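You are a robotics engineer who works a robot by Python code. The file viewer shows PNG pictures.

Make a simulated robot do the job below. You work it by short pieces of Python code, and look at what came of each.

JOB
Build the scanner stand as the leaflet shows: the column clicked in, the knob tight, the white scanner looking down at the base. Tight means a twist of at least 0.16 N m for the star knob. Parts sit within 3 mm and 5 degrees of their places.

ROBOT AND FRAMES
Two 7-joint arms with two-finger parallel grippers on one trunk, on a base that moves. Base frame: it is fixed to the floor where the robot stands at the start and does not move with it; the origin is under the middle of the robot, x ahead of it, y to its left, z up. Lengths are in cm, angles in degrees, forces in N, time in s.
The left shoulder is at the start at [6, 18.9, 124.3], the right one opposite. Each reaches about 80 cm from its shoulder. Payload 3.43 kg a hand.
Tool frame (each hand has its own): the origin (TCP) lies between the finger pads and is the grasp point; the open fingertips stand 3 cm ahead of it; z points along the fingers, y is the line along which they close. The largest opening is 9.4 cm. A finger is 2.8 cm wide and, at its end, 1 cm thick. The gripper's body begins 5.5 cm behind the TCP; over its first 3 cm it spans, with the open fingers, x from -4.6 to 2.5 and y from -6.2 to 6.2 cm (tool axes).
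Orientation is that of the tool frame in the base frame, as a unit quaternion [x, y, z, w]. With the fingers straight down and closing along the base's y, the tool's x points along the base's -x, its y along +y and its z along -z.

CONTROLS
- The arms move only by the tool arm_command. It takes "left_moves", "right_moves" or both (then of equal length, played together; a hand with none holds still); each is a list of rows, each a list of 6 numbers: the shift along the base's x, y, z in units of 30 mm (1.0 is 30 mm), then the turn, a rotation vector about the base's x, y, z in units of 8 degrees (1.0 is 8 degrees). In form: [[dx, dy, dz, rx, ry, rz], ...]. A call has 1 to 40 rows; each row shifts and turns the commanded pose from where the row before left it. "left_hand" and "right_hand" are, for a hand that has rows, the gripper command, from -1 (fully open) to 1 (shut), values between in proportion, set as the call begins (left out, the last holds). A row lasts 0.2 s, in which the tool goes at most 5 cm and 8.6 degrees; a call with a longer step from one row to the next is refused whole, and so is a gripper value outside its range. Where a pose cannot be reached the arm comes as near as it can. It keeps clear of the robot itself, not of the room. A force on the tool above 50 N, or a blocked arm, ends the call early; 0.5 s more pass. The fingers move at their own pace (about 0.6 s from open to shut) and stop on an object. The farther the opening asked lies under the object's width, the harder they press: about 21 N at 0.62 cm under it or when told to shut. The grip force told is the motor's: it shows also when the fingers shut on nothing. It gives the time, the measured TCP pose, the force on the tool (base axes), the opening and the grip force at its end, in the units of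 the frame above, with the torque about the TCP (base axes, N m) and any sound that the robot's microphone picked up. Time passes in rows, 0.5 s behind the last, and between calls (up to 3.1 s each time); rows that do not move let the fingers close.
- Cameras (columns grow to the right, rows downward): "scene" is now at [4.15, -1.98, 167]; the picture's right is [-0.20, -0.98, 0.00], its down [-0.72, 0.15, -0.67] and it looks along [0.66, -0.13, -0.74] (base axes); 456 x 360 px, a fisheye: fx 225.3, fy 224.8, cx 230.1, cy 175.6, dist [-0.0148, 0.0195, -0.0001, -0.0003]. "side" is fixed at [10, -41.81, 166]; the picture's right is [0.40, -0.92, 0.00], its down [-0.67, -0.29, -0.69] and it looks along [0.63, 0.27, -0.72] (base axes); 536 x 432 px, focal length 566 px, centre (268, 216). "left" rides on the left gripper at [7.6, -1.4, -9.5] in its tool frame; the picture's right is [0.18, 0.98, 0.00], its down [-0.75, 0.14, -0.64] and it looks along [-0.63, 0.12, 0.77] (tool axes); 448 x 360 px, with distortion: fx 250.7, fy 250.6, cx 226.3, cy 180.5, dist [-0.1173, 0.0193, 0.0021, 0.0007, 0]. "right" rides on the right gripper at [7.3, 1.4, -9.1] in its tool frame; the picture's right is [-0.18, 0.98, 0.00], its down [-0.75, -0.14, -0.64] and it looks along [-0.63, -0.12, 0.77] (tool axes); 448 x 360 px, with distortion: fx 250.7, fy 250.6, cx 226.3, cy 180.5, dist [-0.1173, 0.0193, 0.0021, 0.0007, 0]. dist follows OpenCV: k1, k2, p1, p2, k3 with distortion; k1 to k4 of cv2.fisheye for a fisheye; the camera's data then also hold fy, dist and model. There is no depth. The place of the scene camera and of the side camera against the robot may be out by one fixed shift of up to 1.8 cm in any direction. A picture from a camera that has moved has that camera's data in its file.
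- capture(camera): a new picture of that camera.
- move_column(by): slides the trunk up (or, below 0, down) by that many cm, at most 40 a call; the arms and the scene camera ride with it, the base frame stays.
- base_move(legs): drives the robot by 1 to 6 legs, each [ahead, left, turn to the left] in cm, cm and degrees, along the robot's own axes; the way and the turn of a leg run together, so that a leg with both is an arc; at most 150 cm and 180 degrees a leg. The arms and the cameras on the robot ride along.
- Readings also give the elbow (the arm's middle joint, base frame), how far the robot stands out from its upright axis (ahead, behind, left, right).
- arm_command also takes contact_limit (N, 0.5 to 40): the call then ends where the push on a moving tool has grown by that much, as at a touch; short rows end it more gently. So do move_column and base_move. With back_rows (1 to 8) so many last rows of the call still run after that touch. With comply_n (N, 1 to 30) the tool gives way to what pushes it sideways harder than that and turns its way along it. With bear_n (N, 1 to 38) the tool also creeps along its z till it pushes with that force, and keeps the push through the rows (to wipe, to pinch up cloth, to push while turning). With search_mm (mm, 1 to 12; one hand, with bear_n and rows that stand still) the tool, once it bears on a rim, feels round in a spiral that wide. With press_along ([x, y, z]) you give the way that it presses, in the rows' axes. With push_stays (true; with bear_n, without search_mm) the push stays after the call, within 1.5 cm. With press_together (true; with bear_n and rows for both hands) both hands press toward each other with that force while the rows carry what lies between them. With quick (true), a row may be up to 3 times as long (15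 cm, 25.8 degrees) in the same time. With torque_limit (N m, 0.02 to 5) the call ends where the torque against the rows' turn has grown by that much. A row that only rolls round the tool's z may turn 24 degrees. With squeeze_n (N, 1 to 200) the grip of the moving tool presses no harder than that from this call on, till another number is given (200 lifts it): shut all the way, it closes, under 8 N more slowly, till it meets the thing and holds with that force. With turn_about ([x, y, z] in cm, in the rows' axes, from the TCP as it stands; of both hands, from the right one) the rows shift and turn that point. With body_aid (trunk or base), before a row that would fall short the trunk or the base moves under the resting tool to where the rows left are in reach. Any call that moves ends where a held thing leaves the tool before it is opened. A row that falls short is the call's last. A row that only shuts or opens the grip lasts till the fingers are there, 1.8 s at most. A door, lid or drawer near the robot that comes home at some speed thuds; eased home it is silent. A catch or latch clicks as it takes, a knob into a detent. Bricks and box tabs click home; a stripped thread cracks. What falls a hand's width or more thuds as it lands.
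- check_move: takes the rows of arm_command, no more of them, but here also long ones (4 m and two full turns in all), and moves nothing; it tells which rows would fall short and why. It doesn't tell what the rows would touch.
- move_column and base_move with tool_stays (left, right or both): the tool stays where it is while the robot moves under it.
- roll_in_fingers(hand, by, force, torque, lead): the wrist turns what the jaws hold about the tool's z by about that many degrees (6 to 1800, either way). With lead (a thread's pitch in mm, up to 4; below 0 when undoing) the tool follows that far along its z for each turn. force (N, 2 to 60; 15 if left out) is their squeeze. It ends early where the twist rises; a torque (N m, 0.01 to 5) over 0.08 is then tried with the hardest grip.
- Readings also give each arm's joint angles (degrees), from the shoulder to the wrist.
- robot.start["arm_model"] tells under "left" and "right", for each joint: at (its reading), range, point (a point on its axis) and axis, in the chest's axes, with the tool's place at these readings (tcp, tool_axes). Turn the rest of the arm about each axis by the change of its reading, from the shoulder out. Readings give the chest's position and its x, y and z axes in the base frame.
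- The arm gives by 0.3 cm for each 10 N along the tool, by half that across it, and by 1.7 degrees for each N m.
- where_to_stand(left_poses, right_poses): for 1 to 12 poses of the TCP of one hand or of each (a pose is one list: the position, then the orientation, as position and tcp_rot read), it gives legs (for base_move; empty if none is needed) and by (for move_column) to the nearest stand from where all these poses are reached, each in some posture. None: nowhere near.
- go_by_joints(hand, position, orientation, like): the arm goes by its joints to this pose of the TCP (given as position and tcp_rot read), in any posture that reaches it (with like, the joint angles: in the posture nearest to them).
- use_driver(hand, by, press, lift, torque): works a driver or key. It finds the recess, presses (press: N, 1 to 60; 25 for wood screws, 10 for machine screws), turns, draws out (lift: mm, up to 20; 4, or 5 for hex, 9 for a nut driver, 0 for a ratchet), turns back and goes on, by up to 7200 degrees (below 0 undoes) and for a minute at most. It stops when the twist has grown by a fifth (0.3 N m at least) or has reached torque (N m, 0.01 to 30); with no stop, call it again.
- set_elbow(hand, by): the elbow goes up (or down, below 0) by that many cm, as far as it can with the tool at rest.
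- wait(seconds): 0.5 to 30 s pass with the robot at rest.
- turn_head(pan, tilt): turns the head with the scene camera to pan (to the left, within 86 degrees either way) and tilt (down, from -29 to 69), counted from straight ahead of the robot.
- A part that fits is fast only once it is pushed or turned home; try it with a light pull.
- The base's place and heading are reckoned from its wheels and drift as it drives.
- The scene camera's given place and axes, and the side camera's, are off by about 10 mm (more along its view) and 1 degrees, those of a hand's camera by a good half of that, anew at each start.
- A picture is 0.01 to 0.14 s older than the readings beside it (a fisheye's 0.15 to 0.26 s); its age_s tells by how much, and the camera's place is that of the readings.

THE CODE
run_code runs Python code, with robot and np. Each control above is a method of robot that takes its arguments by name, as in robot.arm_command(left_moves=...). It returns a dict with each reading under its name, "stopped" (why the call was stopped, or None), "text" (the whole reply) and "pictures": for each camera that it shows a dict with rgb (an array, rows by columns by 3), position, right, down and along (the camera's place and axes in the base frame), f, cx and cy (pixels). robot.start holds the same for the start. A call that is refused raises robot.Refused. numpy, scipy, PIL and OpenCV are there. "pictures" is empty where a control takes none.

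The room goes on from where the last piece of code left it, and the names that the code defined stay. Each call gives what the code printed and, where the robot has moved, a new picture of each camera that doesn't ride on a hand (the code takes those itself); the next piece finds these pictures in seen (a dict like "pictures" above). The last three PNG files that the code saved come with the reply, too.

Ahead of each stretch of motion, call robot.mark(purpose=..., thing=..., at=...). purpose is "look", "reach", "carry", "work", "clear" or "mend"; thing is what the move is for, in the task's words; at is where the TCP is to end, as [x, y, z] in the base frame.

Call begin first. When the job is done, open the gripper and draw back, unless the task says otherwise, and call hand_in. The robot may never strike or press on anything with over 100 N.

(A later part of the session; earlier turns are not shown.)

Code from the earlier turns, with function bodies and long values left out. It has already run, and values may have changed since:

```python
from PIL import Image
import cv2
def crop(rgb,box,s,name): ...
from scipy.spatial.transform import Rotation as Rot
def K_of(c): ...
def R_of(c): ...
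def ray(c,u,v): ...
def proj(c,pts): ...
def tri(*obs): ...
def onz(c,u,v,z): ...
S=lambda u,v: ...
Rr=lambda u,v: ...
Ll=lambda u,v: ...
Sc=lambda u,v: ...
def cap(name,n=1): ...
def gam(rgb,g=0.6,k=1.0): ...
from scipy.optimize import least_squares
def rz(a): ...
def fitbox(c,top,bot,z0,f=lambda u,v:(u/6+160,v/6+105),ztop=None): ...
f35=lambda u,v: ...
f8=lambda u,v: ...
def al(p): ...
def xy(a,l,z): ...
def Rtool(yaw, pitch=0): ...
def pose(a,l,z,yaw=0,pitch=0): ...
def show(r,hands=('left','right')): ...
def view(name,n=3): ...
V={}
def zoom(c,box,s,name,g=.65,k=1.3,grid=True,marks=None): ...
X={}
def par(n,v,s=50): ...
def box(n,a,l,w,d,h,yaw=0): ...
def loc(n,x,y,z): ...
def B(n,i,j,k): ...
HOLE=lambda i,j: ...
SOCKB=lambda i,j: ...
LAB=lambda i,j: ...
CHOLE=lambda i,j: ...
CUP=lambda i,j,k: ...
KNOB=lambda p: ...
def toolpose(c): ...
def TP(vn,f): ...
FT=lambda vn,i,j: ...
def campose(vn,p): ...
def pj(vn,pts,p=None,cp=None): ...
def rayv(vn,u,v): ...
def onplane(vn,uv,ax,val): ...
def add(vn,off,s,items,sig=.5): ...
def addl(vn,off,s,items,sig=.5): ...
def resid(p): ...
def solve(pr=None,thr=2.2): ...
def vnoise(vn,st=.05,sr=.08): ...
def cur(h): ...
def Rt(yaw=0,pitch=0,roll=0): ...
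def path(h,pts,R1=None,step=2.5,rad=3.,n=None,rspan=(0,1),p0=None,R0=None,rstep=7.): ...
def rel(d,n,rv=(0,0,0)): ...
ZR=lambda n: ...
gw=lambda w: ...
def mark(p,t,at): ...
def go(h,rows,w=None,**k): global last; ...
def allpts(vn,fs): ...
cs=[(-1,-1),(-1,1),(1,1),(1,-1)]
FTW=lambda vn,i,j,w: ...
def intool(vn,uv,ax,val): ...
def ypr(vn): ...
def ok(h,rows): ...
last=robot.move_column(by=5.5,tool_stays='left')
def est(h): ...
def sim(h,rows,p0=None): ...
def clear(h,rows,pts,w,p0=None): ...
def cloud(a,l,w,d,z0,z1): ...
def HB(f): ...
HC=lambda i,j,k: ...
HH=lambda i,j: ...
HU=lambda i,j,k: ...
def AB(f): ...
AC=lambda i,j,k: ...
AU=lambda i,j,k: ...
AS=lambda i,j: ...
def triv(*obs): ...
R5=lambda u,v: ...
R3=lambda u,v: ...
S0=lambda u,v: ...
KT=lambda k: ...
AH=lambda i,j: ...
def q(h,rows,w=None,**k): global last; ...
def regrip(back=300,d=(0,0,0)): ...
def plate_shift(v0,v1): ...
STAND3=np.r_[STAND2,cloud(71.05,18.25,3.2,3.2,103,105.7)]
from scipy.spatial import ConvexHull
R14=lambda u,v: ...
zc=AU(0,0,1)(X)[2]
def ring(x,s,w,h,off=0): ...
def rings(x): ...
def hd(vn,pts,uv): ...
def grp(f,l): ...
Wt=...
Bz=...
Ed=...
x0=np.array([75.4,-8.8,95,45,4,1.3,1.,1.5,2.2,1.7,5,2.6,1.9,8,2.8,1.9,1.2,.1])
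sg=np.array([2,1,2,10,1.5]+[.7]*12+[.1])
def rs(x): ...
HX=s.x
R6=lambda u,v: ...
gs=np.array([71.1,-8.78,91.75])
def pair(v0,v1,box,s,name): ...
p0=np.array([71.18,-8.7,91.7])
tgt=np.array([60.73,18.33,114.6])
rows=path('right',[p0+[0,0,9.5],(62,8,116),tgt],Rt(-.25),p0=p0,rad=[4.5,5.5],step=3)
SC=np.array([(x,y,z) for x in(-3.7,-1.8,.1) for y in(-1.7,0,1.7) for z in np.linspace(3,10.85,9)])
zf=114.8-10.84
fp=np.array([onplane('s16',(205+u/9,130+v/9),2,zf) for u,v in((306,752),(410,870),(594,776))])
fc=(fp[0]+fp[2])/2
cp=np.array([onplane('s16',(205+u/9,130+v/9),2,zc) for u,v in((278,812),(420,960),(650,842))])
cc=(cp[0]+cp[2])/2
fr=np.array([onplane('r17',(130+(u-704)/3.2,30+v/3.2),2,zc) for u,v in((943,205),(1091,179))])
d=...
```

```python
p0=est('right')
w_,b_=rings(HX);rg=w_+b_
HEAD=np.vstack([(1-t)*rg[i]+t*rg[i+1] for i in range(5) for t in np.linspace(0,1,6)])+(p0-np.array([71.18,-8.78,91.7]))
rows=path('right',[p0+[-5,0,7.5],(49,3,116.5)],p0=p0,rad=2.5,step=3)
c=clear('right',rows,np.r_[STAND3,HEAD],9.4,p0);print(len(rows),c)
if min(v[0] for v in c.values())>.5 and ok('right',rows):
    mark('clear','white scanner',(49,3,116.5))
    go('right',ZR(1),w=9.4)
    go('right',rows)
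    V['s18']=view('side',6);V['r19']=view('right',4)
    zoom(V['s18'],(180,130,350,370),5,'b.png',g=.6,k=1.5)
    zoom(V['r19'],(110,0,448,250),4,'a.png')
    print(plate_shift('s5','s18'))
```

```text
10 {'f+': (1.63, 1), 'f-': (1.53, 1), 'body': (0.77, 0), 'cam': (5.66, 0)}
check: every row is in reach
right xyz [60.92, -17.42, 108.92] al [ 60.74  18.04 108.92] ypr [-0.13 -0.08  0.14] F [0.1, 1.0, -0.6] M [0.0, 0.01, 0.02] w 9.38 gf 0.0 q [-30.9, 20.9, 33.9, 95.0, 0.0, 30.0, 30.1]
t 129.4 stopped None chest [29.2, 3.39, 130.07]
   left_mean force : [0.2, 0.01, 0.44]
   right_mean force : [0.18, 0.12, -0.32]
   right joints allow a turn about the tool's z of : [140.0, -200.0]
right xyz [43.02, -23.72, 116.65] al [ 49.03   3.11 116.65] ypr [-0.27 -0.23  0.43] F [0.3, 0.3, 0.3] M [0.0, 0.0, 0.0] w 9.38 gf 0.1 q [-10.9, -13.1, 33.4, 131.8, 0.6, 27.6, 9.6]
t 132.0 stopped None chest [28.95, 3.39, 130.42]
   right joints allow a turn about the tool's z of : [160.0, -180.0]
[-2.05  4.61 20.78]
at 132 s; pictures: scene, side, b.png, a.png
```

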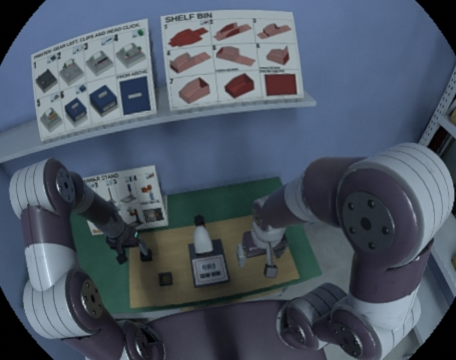

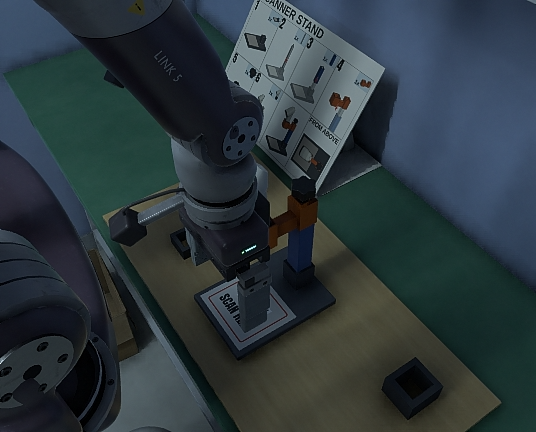

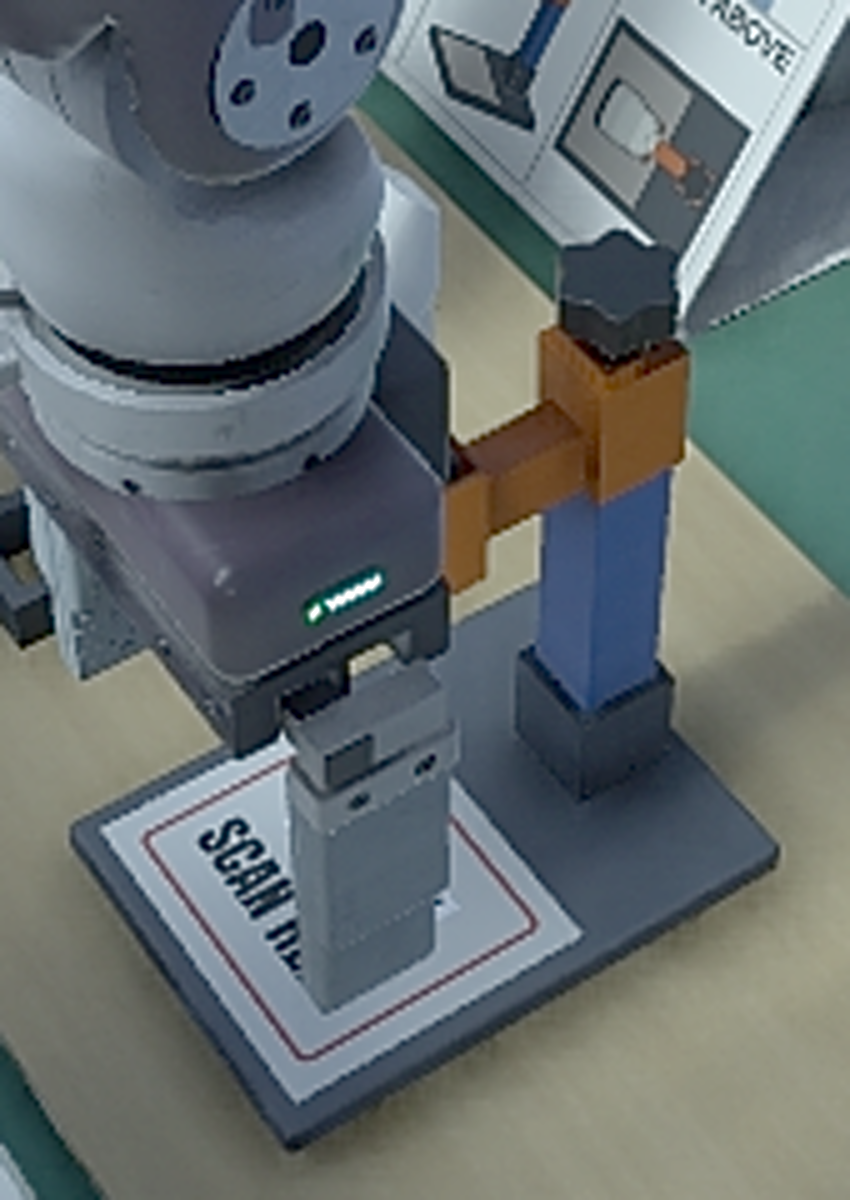

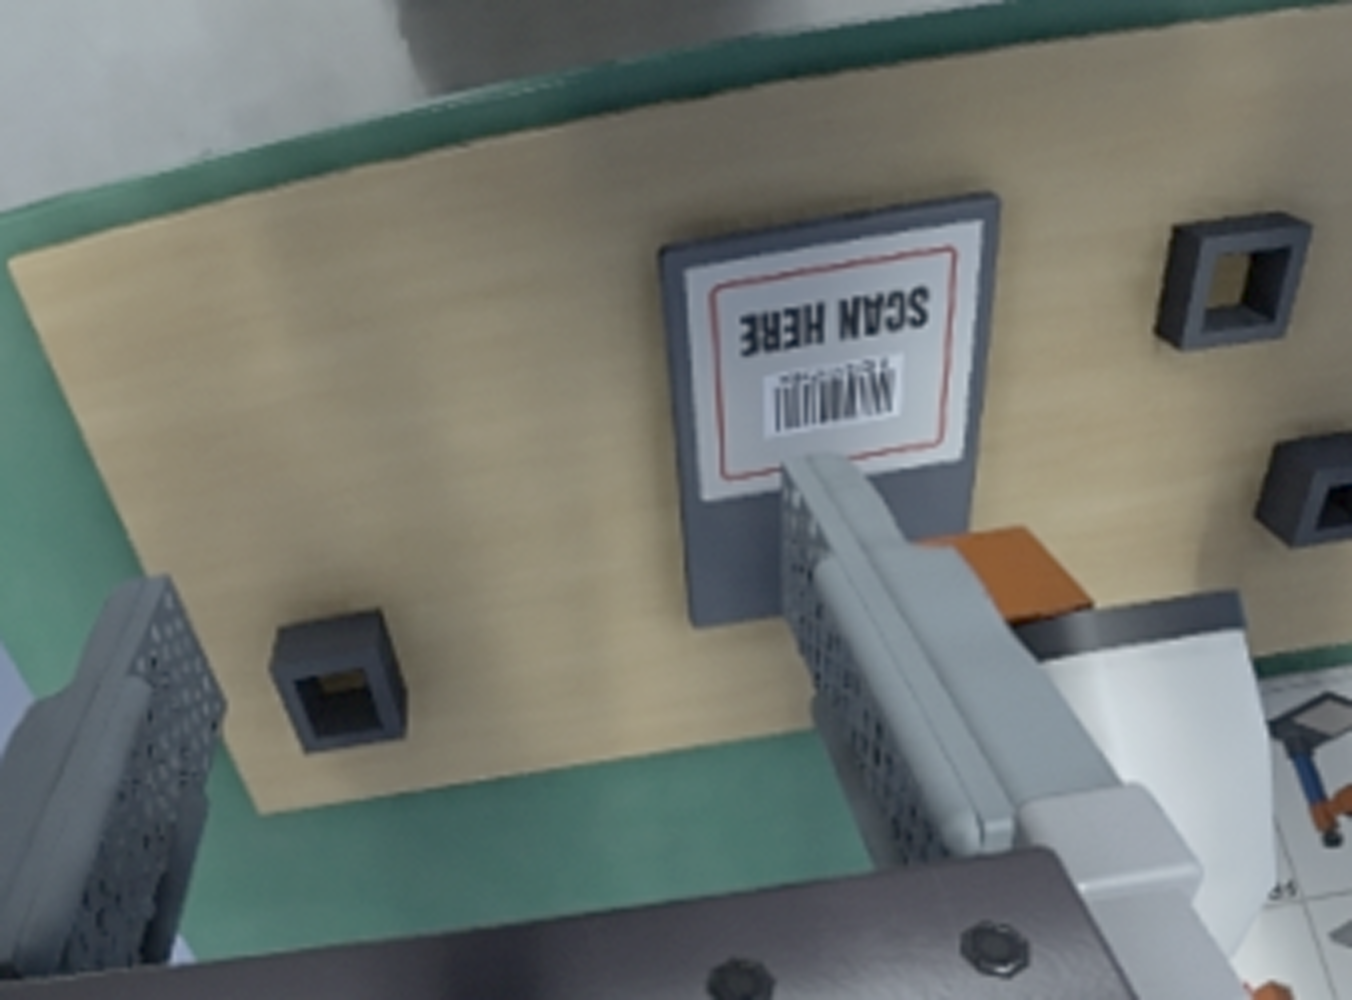

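```python
ideal=np.array([X['sock_a'],X['sock_l'],0])+rz(X['sock_yaw'])@[-X['cup_off'],0,0]
off=np.array([ideal[0]-72.95,ideal[1]+8.78,98.1-X['Z']]);print(ideal,off)
def overlay(vn,box,s,name):
    im=cv2.resize(gam(V[vn]['rgb'],.6,1.4)[box[1]:box[3],box[0]:box[2]],None,fx=s,fy=s,interpolation=cv2.INTER_CUBIC)
    for grp_ in(w_,b_):
        u=pj(vn,np.vstack(grp_)+off);h=ConvexHull(u);cv2.polylines(im,[((u[h.vertices]-box[:2])*s).astype(np.int32)],True,(0,255,0),1)
    pts=np.vstack([[f(X) for f in [LAB(i,j) for i,j in cs]+[AU(i,j,k) for i,j in cs for k in(0,1)]+[AC(i,j,1) for i,j in cs]],np.array([[74.68,-7.6,95.72],[74.55,-9.97,95.91]])+off])
    for u in pj(vn,pts): cv2.drawMarker(im,tuple(((u-box[:2])*s).round().astype(int).tolist()),(255,0,0),cv2.MARKER_CROSS,9,1)
    Image.fromarray(im).save(name)
overlay('s18',(190,145,340,365),6,'a.png');overlay('r19',(265,40,448,260),5,'b.png')
sc=cap('scene',5);crop(gam(sc['rgb'],.7,1.3),(110,170,310,320),6,'c.png')
```

```text
[62.59 18.32  0.  ] [-10.36  27.1   17.24]
at 132 s; pictures: a.png, b.png, c.png
```

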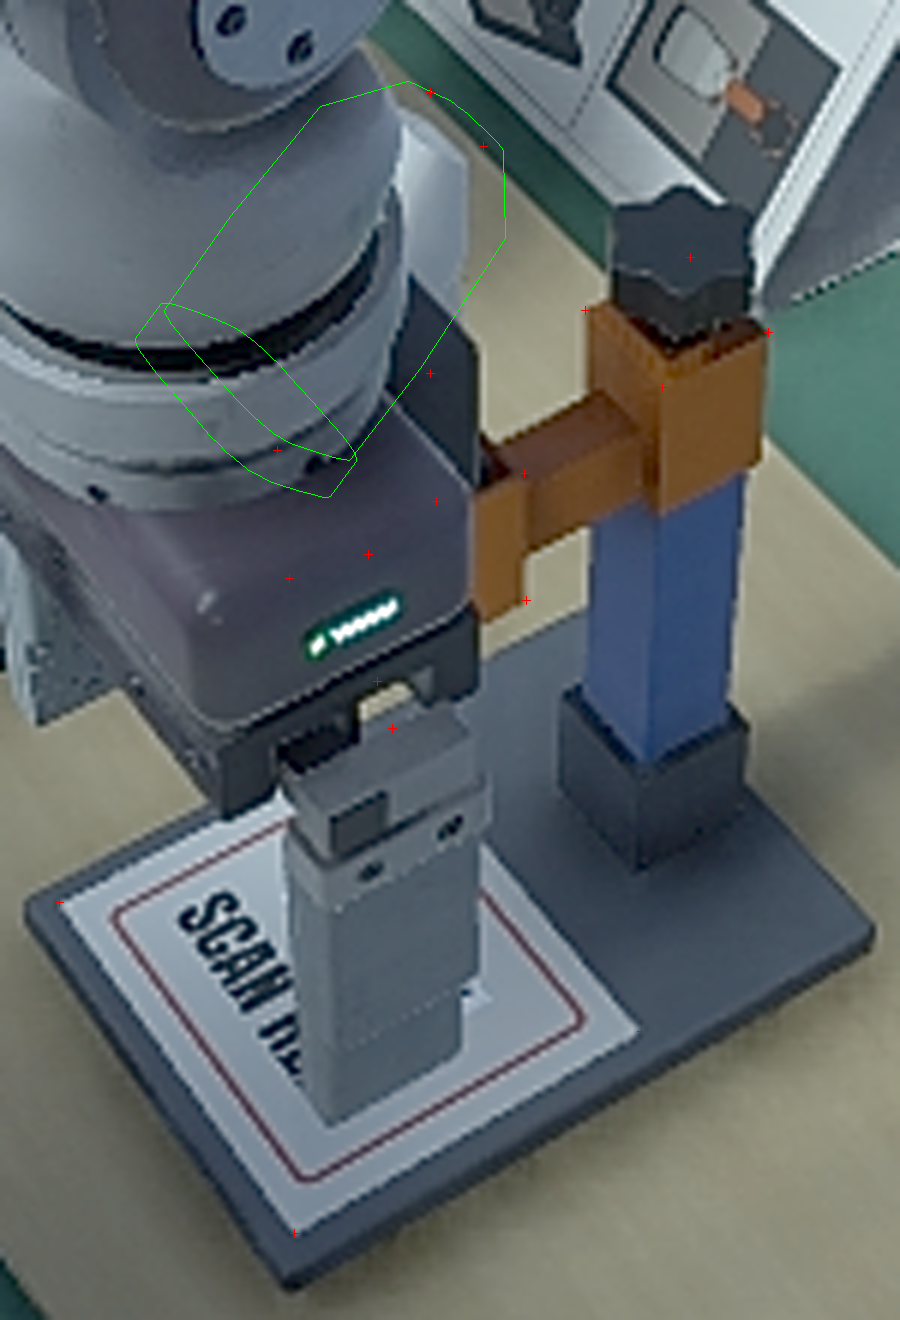

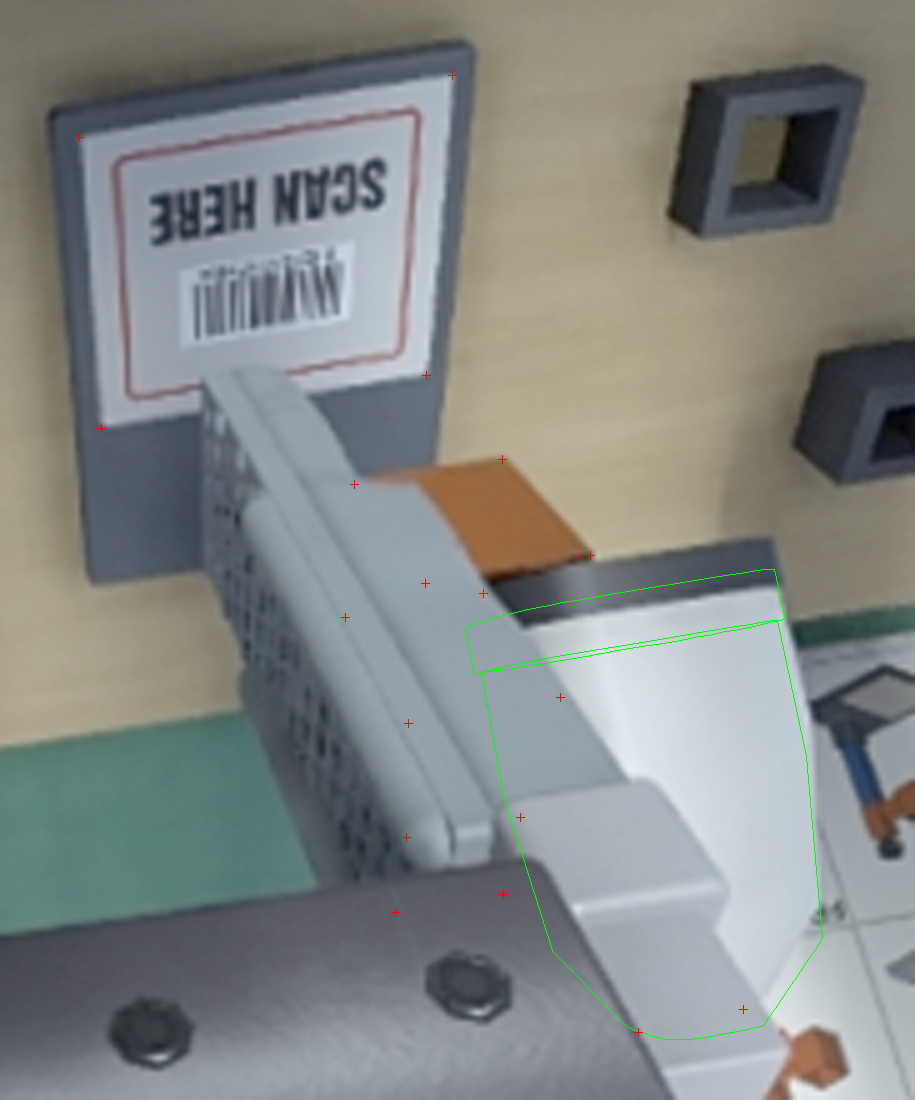

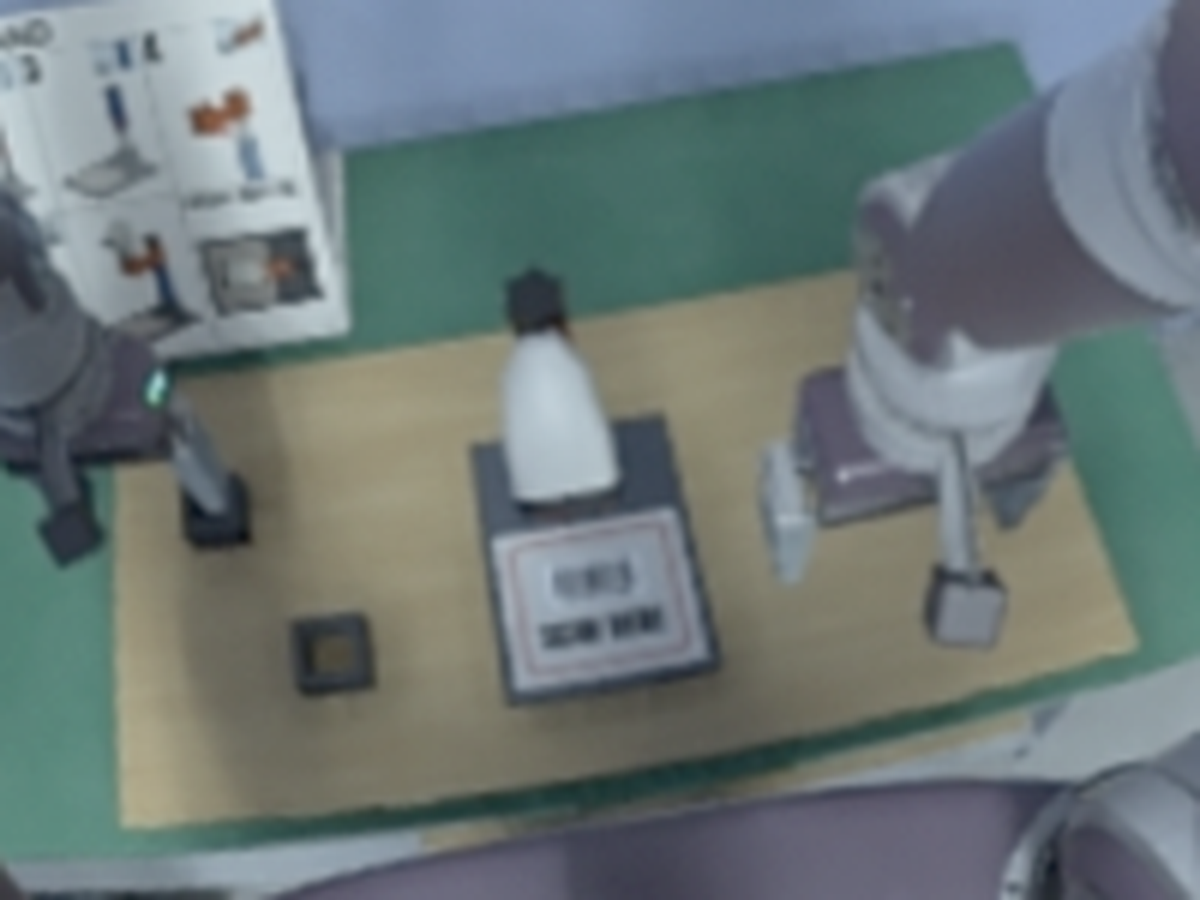

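```python
zoom(V['r19'],(330,120,448,260),9,'a.png',g=.7,k=1.2)
zoom(V['s18'],(245,155,325,255),12,'b.png',g=.6,k=1.6)
pair('s13','s18',(260,170,325,255),10,'c.png')
```

```text
at 132 s; pictures: a.png, b.png, c.png
```

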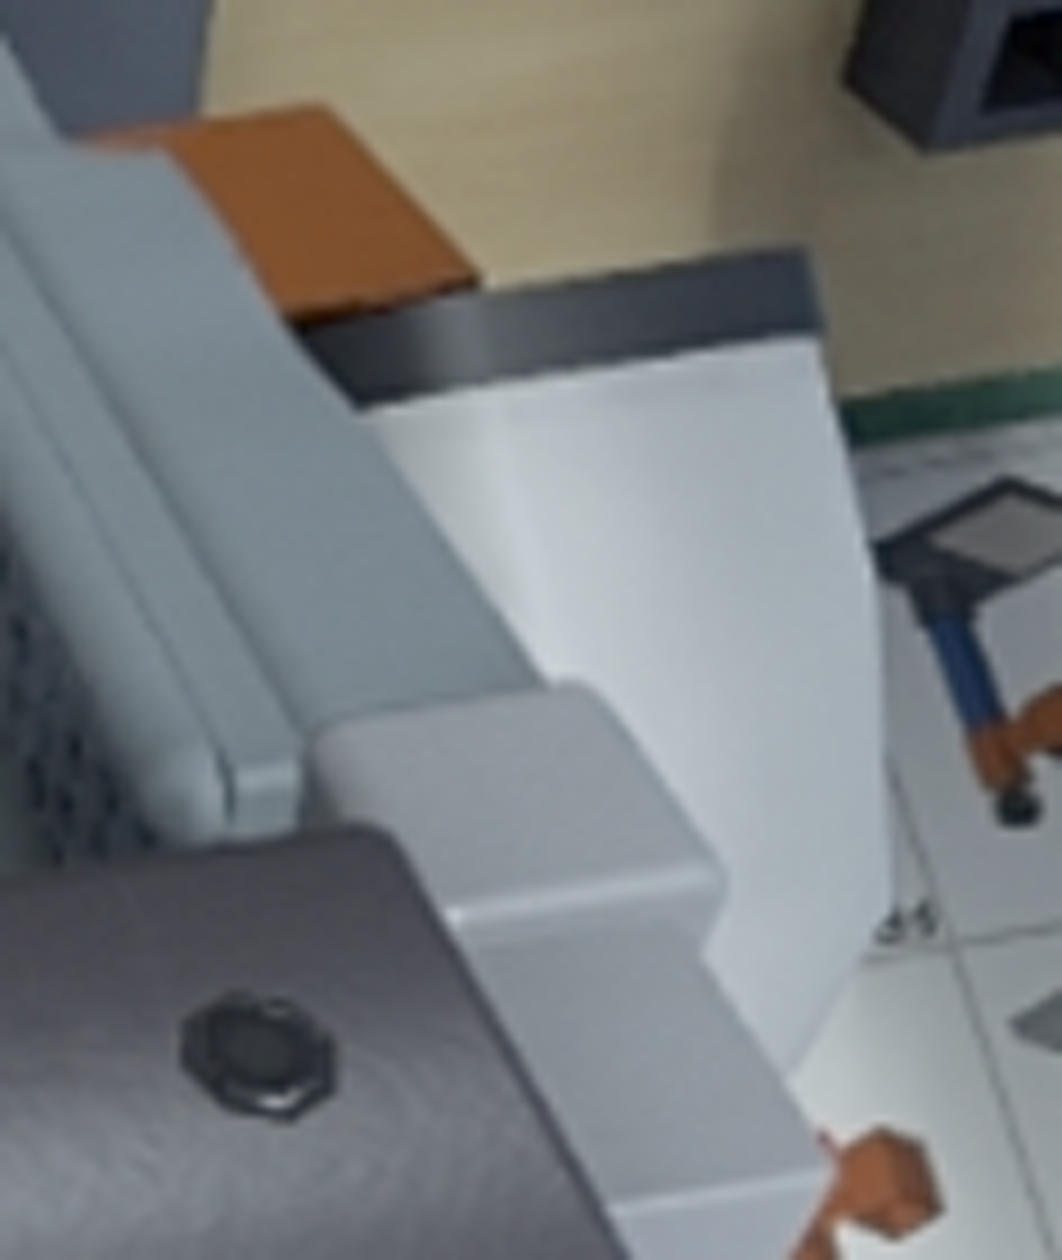

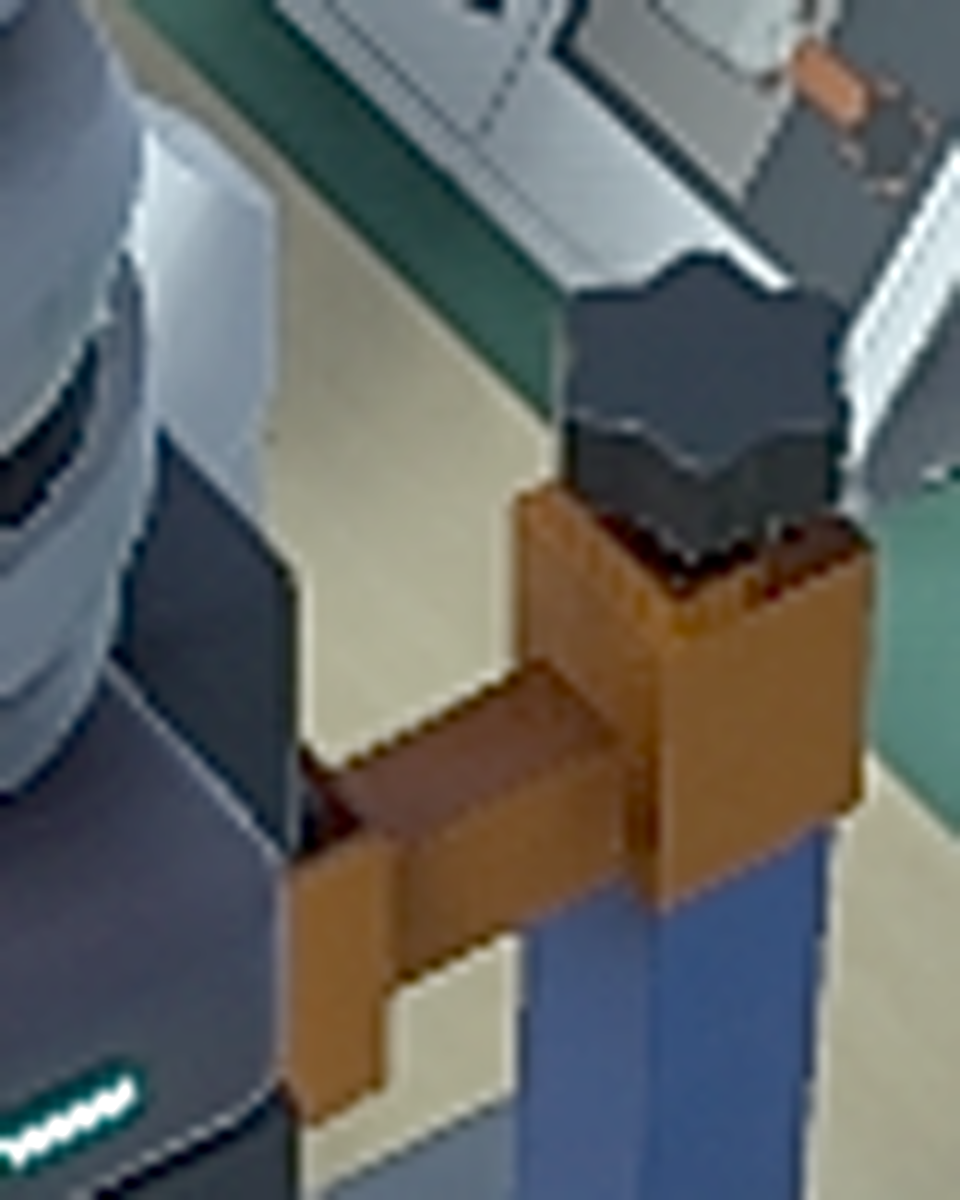

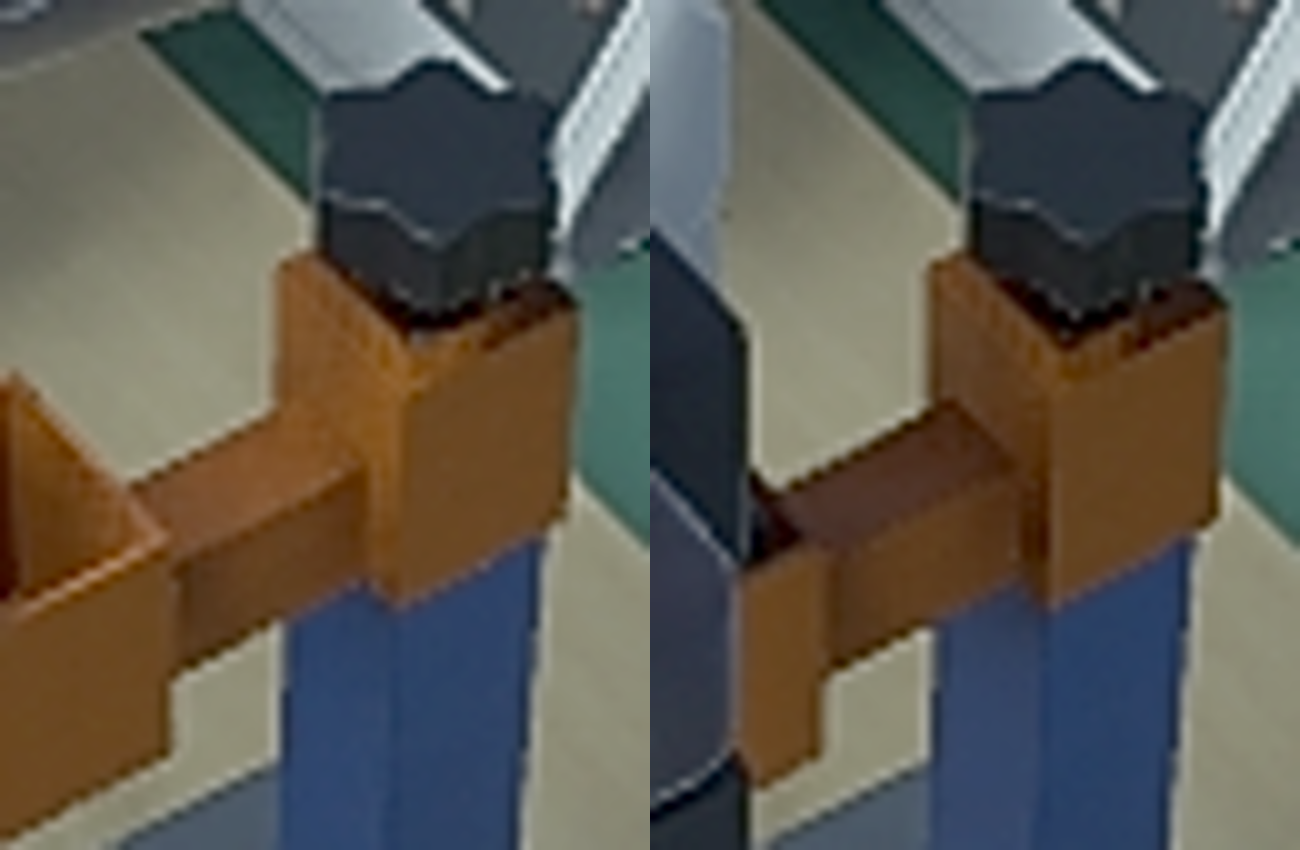

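```python
R19=lambda u,v:('r19',u/9+330,v/9+120);S18=lambda u,v:('s18',u/12+245,v/12+155)
S17=lambda u,v:('s17',u/9+205,v/9+130);S16=lambda u,v:('s16',u/9+205,v/9+130);R15=lambda u,v:('r15',u/3.2+130,v/3.2+30)
F0=np.array([72.95,-8.78,X['Z']])
def tf(P_,y): return (P_-F0)@Rot.from_rotvec(y[3:6],degrees=True).as_matrix().T+y[:3]
sets={0:(Wt+Ed+[grp(R15,[(123,335),(135,480),(185,650),(488,610),(487,440),(465,290),(250,293),(400,270)])],Bz+[grp(R15,[(107,268),(185,236),(300,210),(440,197),(458,206),(470,285),(113,335)])]),
 1:([grp(S16,[(70,325),(140,222),(215,132),(150,445),(260,535)])],[grp(S16,[(25,372),(62,320),(75,442),(190,565),(260,610)])]),
 2:([grp(S17,[(115,615),(185,515),(250,440),(200,730),(300,815)])],[grp(S17,[(70,665),(105,612),(150,770),(250,862),(330,887)])]),
 3:([grp(R19,[(818,345),(880,580),(893,895),(795,1075),(380,403),(600,368),(790,337)]),grp(S18,[(160,103),(210,135),(275,200),(278,300),(273,385)])],[grp(R19,[(808,248),(828,330),(700,258),(500,291)])])}
y0=np.array([[62.5,18.33,103.96,0,0,0],[62.6,18.1,98.1,0,0,0],[62.6,18.25,98.1,0,0,0]]);ys=np.array([[.08,.1,.07,.4,.3,.4]]*2+[[.12,.12,.07,3,5,3]])
def rs2(z):
    x=z[:18];Y=z[18:].reshape(3,6);w,b=map(np.vstack,rings(x));r=[]
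    for k,(W_,B_) in sets.items():
        f=(lambda P_:P_) if k==0 else (lambda P_:tf(P_,Y[k-1]))
        r+=[hd(vn,f(w),uv) for vn,uv in W_]+[hd(vn,f(b),uv) for vn,uv in B_]
    return np.r_[np.concatenate(r)/.7,(x-x0)/sg,((Y-y0)/ys).ravel()]
s=least_squares(rs2,np.r_[x0,y0.ravel()],loss='soft_l1');sd=np.sqrt(np.diag(np.linalg.inv(s.jac.T@s.jac)))
print(s.x[:18]);print(s.x[18:].reshape(3,6));print(sd[18:].reshape(3,6));print(np.sqrt((s.fun**2).mean()),np.abs(s.fun).max())
print('cup floor centre',AU(0,0,0)(X),'bracket tilt',X['ab_rx'],X['ab_ry'])
```

```text
[74.69 -8.79 95.76 42.46  3.03  1.17  1.    1.62  2.19  1.97  5.3   2.72
  2.21  7.84  2.77  1.9   1.    0.12]
[[ 62.37  18.31 103.92   0.11  -0.35  -0.06]
 [ 62.54  18.08  98.07   0.08  -0.2    0.  ]
 [ 62.57  18.25  98.11  -0.41  -3.32  -0.15]]
[[0.11 0.08 0.07 0.37 0.48 0.4 ]
 [0.07 0.08 0.07 0.36 0.32 0.39]
 [0.12 0.12 0.07 0.64 0.53 1.03]]
0.9408428116828749 3.467841242694862
cup floor centre [62.58 18.22 97.75] bracket tilt -0.5114600306936049 -1.189305465791292
at 132 s; pictures: none, as the robot has not moved
```

```python
ys[2]=[.6,.4,.25,3,5,3]
s=least_squares(rs2,s.x,loss='soft_l1');sd=np.sqrt(np.diag(np.linalg.inv(s.jac.T@s.jac)))
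print(s.x[18:].reshape(3,6));print(sd[18:].reshape(3,6));print(s.cost)
f=lambda v:cv2.resize(gam(V[v]['rgbf'],.55,2.4)[208:238,260:288],None,fx=22,fy=22,interpolation=cv2.INTER_CUBIC)
Image.fromarray(np.hstack([f('s17'),f('s18')])).save('a.png')
```

```text
[[ 62.37  18.32 103.92   0.11  -0.34  -0.06]
 [ 62.54  18.08  98.07   0.08  -0.2    0.  ]
 [ 62.31  18.19  98.13  -0.48  -2.38   0.36]]
[[0.11 0.08 0.07 0.37 0.48 0.4 ]
 [0.07 0.08 0.07 0.36 0.32 0.39]
 [0.34 0.32 0.15 1.42 1.39 1.6 ]]
44.37939129714319
at 132 s; pictures: a.png
```

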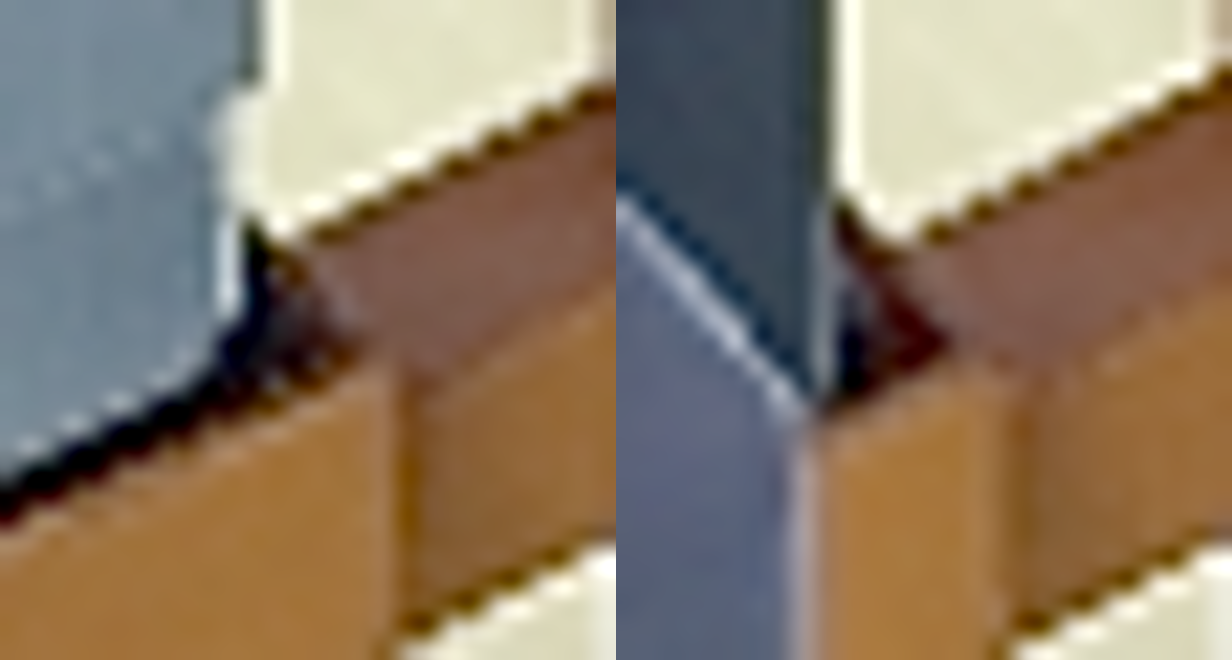

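Request:
hand_in()

```text
Handed in.
```

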